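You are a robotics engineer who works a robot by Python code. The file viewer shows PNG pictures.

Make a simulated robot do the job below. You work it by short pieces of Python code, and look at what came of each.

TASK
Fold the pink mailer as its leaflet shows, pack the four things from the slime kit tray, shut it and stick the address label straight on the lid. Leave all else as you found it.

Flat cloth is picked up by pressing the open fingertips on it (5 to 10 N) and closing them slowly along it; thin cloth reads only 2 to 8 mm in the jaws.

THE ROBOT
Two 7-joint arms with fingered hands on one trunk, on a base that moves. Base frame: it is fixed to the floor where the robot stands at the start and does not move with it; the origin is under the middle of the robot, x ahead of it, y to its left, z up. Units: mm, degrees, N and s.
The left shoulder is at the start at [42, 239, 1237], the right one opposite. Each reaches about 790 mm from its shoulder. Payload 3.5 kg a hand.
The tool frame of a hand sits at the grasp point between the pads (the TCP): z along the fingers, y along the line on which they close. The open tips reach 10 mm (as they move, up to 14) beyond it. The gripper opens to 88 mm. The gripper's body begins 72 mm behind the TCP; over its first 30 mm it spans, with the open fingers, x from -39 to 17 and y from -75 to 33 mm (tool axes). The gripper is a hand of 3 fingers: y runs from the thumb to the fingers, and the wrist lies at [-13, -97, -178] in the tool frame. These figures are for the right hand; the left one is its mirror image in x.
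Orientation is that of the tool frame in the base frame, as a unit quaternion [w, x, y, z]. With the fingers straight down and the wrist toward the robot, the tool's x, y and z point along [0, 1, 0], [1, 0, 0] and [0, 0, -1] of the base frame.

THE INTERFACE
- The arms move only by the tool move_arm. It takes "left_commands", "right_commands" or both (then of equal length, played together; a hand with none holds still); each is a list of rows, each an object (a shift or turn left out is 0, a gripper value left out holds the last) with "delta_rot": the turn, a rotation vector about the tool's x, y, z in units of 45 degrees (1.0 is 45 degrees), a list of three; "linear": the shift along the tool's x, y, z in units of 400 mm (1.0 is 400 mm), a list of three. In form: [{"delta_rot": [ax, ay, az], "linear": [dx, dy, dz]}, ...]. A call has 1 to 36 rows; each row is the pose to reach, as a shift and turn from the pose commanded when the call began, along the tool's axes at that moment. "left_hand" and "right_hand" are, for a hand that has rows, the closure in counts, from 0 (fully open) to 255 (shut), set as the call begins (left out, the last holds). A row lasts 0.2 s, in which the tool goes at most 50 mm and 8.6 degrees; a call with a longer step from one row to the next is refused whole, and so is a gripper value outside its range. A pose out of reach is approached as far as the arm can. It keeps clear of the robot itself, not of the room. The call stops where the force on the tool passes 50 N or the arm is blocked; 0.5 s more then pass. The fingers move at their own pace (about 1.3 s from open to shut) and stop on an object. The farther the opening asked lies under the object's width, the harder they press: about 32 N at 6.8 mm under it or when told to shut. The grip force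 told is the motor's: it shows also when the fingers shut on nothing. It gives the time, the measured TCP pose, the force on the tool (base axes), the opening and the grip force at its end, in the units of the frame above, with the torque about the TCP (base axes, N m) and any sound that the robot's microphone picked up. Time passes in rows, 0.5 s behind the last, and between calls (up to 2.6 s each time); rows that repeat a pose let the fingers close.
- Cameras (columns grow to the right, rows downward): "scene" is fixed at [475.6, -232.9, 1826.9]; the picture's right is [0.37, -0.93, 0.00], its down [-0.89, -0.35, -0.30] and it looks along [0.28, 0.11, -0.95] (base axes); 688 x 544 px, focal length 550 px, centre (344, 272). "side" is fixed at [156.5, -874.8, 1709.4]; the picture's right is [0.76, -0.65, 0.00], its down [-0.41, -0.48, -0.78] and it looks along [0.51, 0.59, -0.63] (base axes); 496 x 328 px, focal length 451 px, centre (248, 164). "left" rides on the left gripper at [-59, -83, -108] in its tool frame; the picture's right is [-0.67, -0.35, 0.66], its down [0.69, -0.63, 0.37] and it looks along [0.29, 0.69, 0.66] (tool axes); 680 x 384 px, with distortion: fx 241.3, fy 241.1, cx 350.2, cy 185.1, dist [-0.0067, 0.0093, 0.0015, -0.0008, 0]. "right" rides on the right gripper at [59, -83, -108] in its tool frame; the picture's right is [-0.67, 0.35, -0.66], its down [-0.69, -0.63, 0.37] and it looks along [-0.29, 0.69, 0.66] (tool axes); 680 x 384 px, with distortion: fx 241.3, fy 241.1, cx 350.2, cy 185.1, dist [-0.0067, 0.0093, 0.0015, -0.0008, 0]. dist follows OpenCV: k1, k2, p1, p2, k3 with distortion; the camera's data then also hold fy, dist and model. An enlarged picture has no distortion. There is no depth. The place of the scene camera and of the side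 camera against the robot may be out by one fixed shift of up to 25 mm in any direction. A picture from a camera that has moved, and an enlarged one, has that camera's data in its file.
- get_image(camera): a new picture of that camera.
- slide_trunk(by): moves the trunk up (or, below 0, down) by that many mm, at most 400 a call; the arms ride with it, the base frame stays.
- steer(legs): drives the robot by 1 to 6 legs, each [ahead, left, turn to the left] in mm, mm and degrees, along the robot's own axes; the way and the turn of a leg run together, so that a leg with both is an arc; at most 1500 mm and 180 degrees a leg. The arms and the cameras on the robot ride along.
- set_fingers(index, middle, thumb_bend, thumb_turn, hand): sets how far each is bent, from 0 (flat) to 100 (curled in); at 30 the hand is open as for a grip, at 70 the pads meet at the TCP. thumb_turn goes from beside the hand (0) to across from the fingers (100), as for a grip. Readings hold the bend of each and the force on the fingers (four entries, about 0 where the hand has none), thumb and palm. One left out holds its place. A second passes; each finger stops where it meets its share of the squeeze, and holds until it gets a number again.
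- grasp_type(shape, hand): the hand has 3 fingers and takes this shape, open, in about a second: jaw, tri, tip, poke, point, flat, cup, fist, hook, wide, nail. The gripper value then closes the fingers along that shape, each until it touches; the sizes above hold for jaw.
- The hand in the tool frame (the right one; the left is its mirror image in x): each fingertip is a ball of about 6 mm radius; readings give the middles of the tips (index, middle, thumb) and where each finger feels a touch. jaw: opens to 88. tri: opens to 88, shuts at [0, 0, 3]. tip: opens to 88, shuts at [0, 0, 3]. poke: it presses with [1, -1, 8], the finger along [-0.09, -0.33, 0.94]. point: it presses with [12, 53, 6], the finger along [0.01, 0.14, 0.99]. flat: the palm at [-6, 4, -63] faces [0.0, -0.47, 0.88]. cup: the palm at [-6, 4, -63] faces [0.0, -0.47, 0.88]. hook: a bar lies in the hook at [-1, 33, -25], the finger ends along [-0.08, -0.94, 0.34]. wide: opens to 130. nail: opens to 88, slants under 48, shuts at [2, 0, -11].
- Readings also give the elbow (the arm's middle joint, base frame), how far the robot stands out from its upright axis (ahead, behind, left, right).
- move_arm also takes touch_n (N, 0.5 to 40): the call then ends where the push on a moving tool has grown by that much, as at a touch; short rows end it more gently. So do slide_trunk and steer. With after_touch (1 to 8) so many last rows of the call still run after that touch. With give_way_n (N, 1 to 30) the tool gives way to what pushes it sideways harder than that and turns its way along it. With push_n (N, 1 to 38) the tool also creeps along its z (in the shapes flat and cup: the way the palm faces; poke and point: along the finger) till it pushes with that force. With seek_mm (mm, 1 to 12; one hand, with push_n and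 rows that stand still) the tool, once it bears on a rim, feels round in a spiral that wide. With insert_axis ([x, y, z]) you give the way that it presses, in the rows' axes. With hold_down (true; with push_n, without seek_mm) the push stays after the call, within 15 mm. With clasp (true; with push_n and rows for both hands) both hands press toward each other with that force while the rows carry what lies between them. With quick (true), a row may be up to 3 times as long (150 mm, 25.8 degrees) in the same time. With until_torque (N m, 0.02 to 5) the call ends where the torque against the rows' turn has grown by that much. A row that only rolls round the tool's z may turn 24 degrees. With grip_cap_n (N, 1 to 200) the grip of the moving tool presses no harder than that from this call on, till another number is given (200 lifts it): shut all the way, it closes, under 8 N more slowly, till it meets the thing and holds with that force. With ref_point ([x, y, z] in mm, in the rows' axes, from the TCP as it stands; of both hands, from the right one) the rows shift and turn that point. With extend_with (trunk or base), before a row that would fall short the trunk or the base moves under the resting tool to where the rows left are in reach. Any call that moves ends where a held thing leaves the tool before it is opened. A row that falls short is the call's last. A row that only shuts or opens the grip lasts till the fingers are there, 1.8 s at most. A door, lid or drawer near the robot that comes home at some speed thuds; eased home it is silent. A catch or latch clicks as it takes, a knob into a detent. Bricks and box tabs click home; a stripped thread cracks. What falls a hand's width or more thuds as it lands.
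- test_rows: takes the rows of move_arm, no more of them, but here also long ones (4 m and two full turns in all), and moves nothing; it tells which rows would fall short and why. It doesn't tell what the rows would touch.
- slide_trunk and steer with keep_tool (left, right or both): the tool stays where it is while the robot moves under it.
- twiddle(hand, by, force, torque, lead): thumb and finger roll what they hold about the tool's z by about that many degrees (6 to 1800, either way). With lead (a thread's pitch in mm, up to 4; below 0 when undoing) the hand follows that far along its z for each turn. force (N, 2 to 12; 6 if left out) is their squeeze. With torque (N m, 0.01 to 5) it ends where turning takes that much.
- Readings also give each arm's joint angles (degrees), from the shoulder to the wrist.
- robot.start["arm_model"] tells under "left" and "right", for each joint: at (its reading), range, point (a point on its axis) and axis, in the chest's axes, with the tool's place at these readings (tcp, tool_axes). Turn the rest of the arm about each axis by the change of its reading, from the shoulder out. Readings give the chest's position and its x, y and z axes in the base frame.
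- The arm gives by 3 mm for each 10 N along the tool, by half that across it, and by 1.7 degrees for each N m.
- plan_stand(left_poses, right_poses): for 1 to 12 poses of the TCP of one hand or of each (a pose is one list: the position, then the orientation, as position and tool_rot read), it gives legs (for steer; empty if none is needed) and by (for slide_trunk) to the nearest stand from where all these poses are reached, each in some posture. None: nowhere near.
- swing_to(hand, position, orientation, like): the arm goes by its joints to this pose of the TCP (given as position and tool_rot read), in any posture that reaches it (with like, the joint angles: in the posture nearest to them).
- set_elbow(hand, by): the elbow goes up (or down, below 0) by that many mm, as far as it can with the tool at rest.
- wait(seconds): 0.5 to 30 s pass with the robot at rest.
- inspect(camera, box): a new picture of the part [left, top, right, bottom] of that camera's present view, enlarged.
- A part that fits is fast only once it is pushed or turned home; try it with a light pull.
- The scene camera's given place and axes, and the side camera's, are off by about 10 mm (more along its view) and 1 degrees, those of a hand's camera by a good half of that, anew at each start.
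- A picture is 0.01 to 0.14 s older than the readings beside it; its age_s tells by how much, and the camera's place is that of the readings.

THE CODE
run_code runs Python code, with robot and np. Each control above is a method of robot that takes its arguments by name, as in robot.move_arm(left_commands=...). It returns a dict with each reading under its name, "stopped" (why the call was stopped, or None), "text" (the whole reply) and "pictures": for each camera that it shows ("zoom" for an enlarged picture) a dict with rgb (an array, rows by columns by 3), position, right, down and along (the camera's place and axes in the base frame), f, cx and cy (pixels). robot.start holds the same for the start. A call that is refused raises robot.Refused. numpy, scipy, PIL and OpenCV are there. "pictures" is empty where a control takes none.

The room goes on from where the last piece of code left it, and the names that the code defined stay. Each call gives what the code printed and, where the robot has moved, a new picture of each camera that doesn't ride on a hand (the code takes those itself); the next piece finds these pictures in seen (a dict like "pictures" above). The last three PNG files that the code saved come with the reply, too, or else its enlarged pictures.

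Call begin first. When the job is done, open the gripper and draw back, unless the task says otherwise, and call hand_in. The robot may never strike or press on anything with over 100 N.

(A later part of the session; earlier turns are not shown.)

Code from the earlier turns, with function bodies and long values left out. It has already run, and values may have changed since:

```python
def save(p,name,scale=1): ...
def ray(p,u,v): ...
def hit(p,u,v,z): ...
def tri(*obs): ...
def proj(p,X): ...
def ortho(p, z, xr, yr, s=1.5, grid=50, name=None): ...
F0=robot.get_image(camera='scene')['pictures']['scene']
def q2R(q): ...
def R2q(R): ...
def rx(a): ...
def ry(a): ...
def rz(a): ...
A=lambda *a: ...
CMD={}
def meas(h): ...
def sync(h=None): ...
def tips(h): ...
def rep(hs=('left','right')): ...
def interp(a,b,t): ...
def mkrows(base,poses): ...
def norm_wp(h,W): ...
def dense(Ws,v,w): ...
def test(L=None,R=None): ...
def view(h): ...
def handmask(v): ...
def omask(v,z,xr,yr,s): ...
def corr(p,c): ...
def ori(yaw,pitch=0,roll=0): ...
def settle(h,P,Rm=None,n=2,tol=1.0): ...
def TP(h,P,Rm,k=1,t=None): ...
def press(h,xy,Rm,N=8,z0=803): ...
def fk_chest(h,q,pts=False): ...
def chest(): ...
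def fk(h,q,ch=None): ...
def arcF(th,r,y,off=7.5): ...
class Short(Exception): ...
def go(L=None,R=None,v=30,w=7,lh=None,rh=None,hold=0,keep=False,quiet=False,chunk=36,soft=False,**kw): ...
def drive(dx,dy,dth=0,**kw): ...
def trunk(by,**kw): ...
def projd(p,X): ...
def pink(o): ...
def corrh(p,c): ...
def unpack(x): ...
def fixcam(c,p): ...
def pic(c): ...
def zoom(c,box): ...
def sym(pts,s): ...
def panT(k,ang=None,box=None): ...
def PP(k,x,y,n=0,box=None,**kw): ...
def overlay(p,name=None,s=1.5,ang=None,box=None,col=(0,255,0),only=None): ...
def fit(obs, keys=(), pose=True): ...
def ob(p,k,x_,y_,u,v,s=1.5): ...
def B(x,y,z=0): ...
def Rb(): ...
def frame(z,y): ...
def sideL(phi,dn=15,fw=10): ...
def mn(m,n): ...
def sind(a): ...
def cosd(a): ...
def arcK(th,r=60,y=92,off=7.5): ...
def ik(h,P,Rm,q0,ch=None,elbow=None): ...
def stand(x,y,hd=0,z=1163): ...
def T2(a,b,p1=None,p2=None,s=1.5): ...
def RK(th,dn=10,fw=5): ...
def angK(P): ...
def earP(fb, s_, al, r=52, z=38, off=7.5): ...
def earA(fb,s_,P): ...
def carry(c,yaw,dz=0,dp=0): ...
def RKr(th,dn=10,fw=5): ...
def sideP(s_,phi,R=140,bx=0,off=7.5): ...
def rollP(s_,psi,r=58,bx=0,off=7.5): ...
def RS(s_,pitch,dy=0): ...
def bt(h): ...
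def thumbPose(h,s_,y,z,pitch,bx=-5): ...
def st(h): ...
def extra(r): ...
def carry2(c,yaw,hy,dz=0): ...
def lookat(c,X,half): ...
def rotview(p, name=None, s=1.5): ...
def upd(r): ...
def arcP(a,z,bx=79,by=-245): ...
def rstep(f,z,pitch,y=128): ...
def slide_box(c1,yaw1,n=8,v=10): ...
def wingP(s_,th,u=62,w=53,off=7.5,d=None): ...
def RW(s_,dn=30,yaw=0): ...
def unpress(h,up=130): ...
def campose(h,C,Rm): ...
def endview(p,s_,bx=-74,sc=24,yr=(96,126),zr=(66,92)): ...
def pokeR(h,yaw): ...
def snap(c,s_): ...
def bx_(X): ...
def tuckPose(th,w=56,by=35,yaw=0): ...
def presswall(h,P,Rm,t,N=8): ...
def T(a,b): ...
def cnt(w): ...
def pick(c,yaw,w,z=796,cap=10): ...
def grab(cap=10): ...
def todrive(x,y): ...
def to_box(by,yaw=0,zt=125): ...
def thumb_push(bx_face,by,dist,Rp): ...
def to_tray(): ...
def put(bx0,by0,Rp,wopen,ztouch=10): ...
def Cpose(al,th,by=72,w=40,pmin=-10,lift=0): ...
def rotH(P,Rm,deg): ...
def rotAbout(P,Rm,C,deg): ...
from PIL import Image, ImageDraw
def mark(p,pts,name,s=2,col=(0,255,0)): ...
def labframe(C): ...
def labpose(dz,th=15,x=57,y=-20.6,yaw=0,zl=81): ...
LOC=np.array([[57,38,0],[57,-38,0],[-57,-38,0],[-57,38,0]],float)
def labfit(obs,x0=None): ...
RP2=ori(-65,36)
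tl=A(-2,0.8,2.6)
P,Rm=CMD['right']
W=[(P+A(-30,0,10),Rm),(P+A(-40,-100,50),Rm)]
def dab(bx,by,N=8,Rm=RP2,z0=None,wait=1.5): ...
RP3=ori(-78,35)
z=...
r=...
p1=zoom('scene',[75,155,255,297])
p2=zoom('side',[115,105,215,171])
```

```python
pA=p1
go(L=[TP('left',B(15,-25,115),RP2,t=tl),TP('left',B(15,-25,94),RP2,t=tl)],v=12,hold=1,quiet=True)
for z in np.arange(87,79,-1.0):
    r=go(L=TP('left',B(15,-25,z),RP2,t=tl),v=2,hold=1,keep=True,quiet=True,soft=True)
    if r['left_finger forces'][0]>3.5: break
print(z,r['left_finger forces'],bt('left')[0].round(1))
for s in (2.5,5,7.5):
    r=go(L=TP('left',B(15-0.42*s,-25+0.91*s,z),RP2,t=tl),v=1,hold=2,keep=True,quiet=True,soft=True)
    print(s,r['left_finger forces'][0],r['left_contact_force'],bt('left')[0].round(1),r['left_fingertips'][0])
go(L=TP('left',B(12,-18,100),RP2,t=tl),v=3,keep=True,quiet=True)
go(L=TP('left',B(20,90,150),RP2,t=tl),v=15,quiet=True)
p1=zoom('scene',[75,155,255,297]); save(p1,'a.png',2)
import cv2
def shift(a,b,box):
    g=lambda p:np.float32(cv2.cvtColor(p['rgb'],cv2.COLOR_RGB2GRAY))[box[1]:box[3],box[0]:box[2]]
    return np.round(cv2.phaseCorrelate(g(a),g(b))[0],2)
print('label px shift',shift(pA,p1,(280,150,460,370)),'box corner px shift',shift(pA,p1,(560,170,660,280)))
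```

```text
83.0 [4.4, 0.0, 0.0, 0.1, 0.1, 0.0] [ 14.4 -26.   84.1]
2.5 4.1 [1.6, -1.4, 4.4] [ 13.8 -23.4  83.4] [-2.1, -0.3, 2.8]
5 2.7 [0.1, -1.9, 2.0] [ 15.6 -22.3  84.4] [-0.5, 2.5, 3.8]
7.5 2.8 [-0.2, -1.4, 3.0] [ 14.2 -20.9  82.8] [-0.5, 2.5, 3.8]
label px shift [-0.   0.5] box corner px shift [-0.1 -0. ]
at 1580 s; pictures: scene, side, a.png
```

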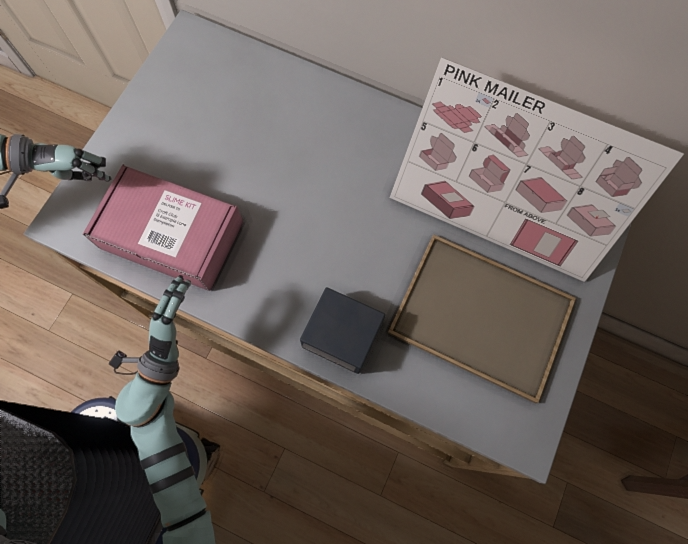

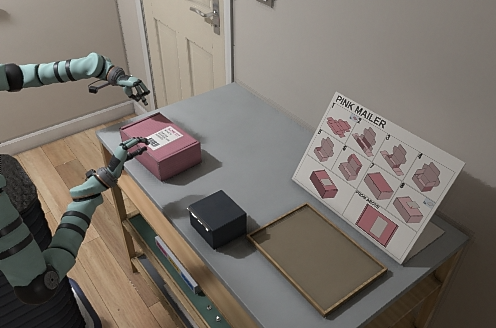

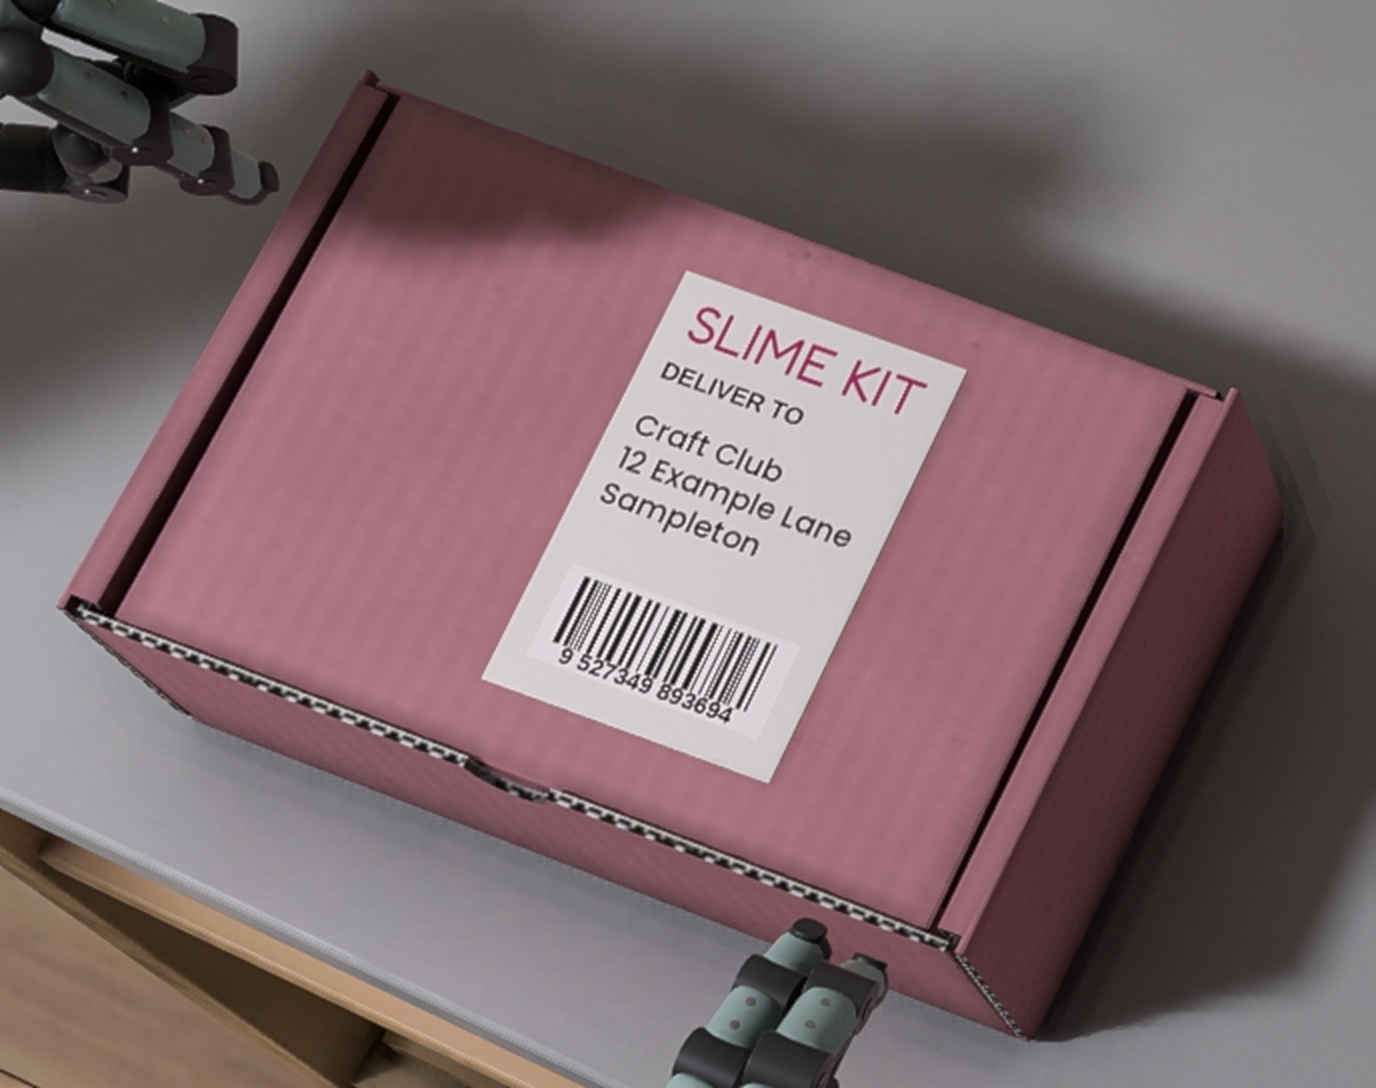

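```python
P,Rm=meas('left')
WL_=[(P+A(-20,120,60),Rm)]
r=test(L=WL_); assert 'every row' in r['text']
go(L=WL_,v=20)
todrive(-80,281)
upd(robot.grasp_type(shape='jaw',hand='left')); upd(robot.grasp_type(shape='jaw',hand='right')); sync()
go(L=CMD['left'],R=CMD['right'],lh=0,rh=0,hold=6,grip_cap_n=200)
upd(robot.wait(seconds=15)); rep()
pF=pic('scene')
f0=F0['rgb'] if isinstance(F0,dict) else F0
Image.fromarray(np.hstack([f0,pF['rgb']])).save('c.png')
for n,b in (('printer',(290,280,390,380)),('tray',(500,330,590,410)),('leaflet',(420,60,680,270))):
    print(n,shift({'rgb':f0},pF,b))
p1=zoom('scene',[75,155,255,297]); save(p1,'a.png',2)
p2=zoom('side',[105,108,220,184]); save(p2,'b.png',2)
x=labfit([(p1,0,686/2,271/2),(p1,1,966/2,370/2),(p1,2,769/2,783/2),(p1,3,482/2,678/2)]+[(p2,k,*np.ravel(projd(p2,B(0.2,-19.4,79)+Rb()@rz(0.9)@ry(-1.4)@LOC[k]))[:2]) for k in (1,)])
```

```text
every row is in reach
left fingertips at the last pose, as now bent (base frame): [[739.0, 425.0, 989.0], [736.0, 454.0, 1022.0], [726.0, 446.0, 1017.0]]
left p [742.4 429.8 991.5] err [1.7 0.8 0.9] rerr 0.1 F [-0.5 -0.3  0.9] w 0.0 ff [0.1, 0.0, 0.0, 0.0, 0.1, 0.0]
[-83.2, 283.4, -1.7] None [607.0, 257.0, 524.0, 468.0]
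left p [507.4 430.6 990.8] err [0. 0. 0.] rerr 0.0 F [-0.7 -0.9 -0.3] w 82.5 ff [0.0, 0.1, 0.1, 0.0, 0.0, 0.0]
right p [390.6  95.2 933.5] err [0. 0. 0.] rerr 0.0 F [-0.2  1.3 -0.2] w 81.3 ff [0.1, 0.0, 0.1, 0.0, 0.1, 0.1]
left p [507.4 430.6 990.8] err [0. 0. 0.] rerr 0.0 F [ 0.   0.  -0.5] w 82.5 ff [0.1, 0.0, 0.0, 0.0, 0.0, 0.0]
right p [390.6  95.2 933.5] err [0. 0. 0.] rerr 0.0 F [ 0.3 -0.2  0.4] w 81.3 ff [0.0, 0.0, 0.0, 0.0, 0.1, 0.0]
printer [-0.2 -0.1]
tray [-0.1 -0.1]
leaflet [ 0. -0.]
centre [  0.5 -18.9  77.7] yaw,tilt,roll [ 0.6 -2.1 -0.5] far mid [ 57.4 -18.2  79.8] rms 0.08
at 1605 s; pictures: scene, side, c.png, a.png, b.png
```

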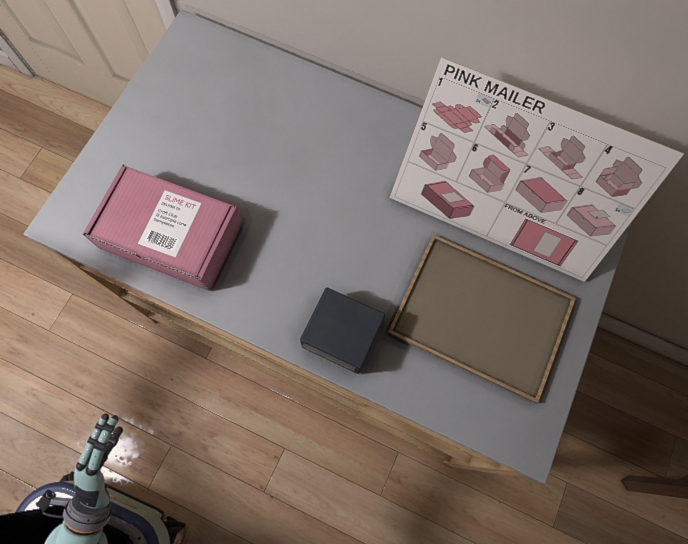

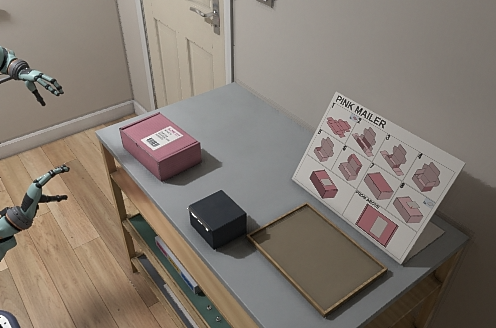

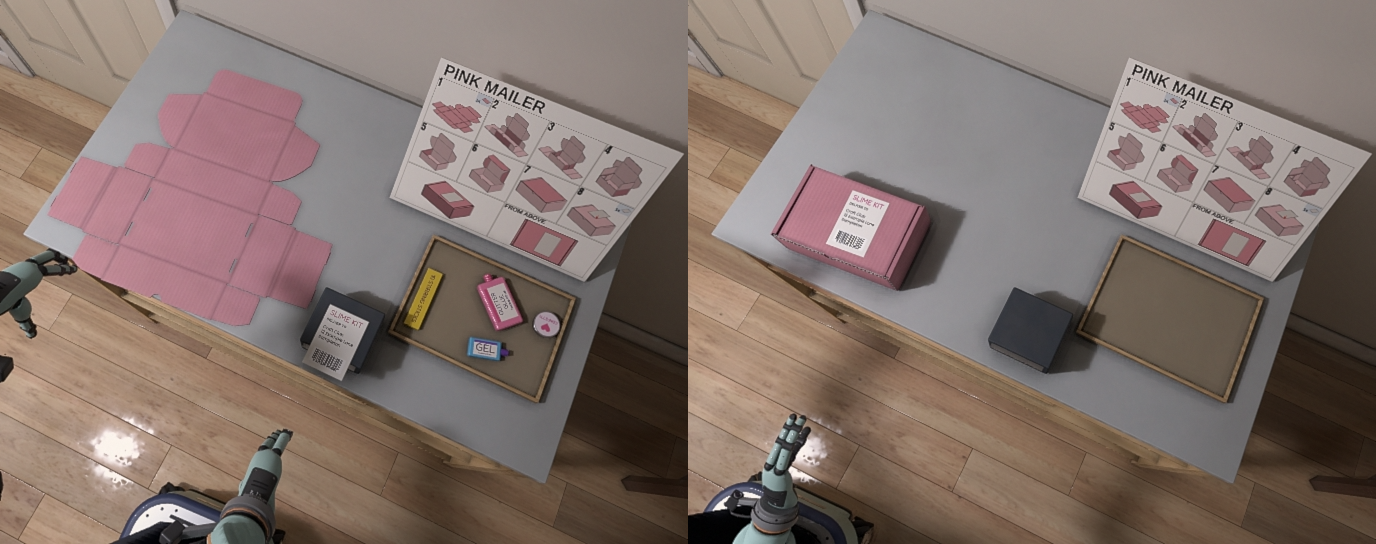

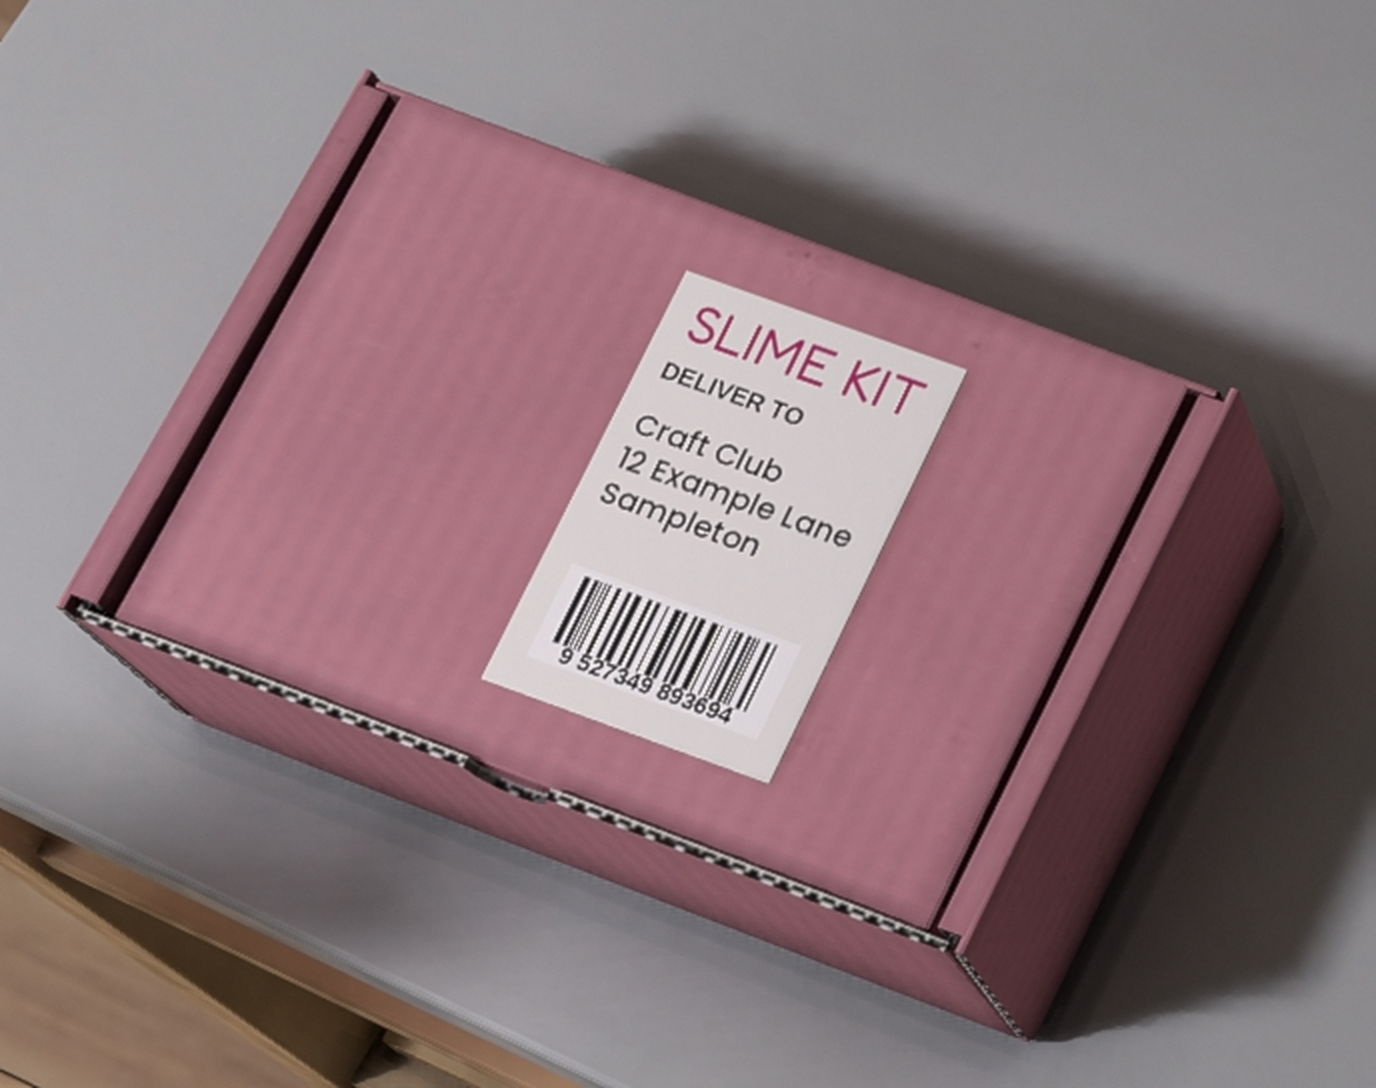

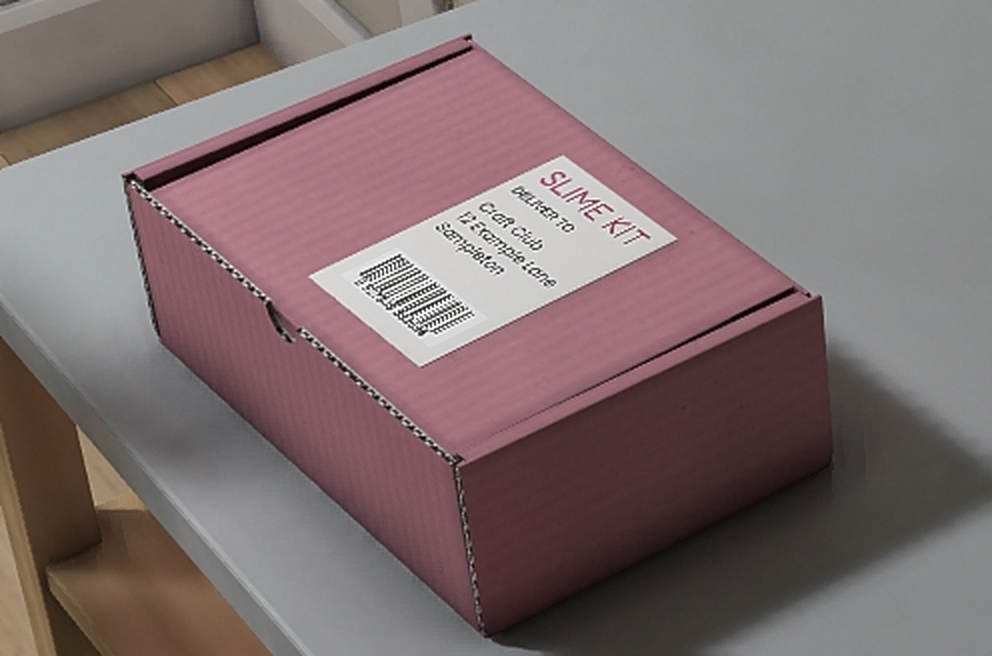

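Request:
hand_in()

```text
Handed in.
```

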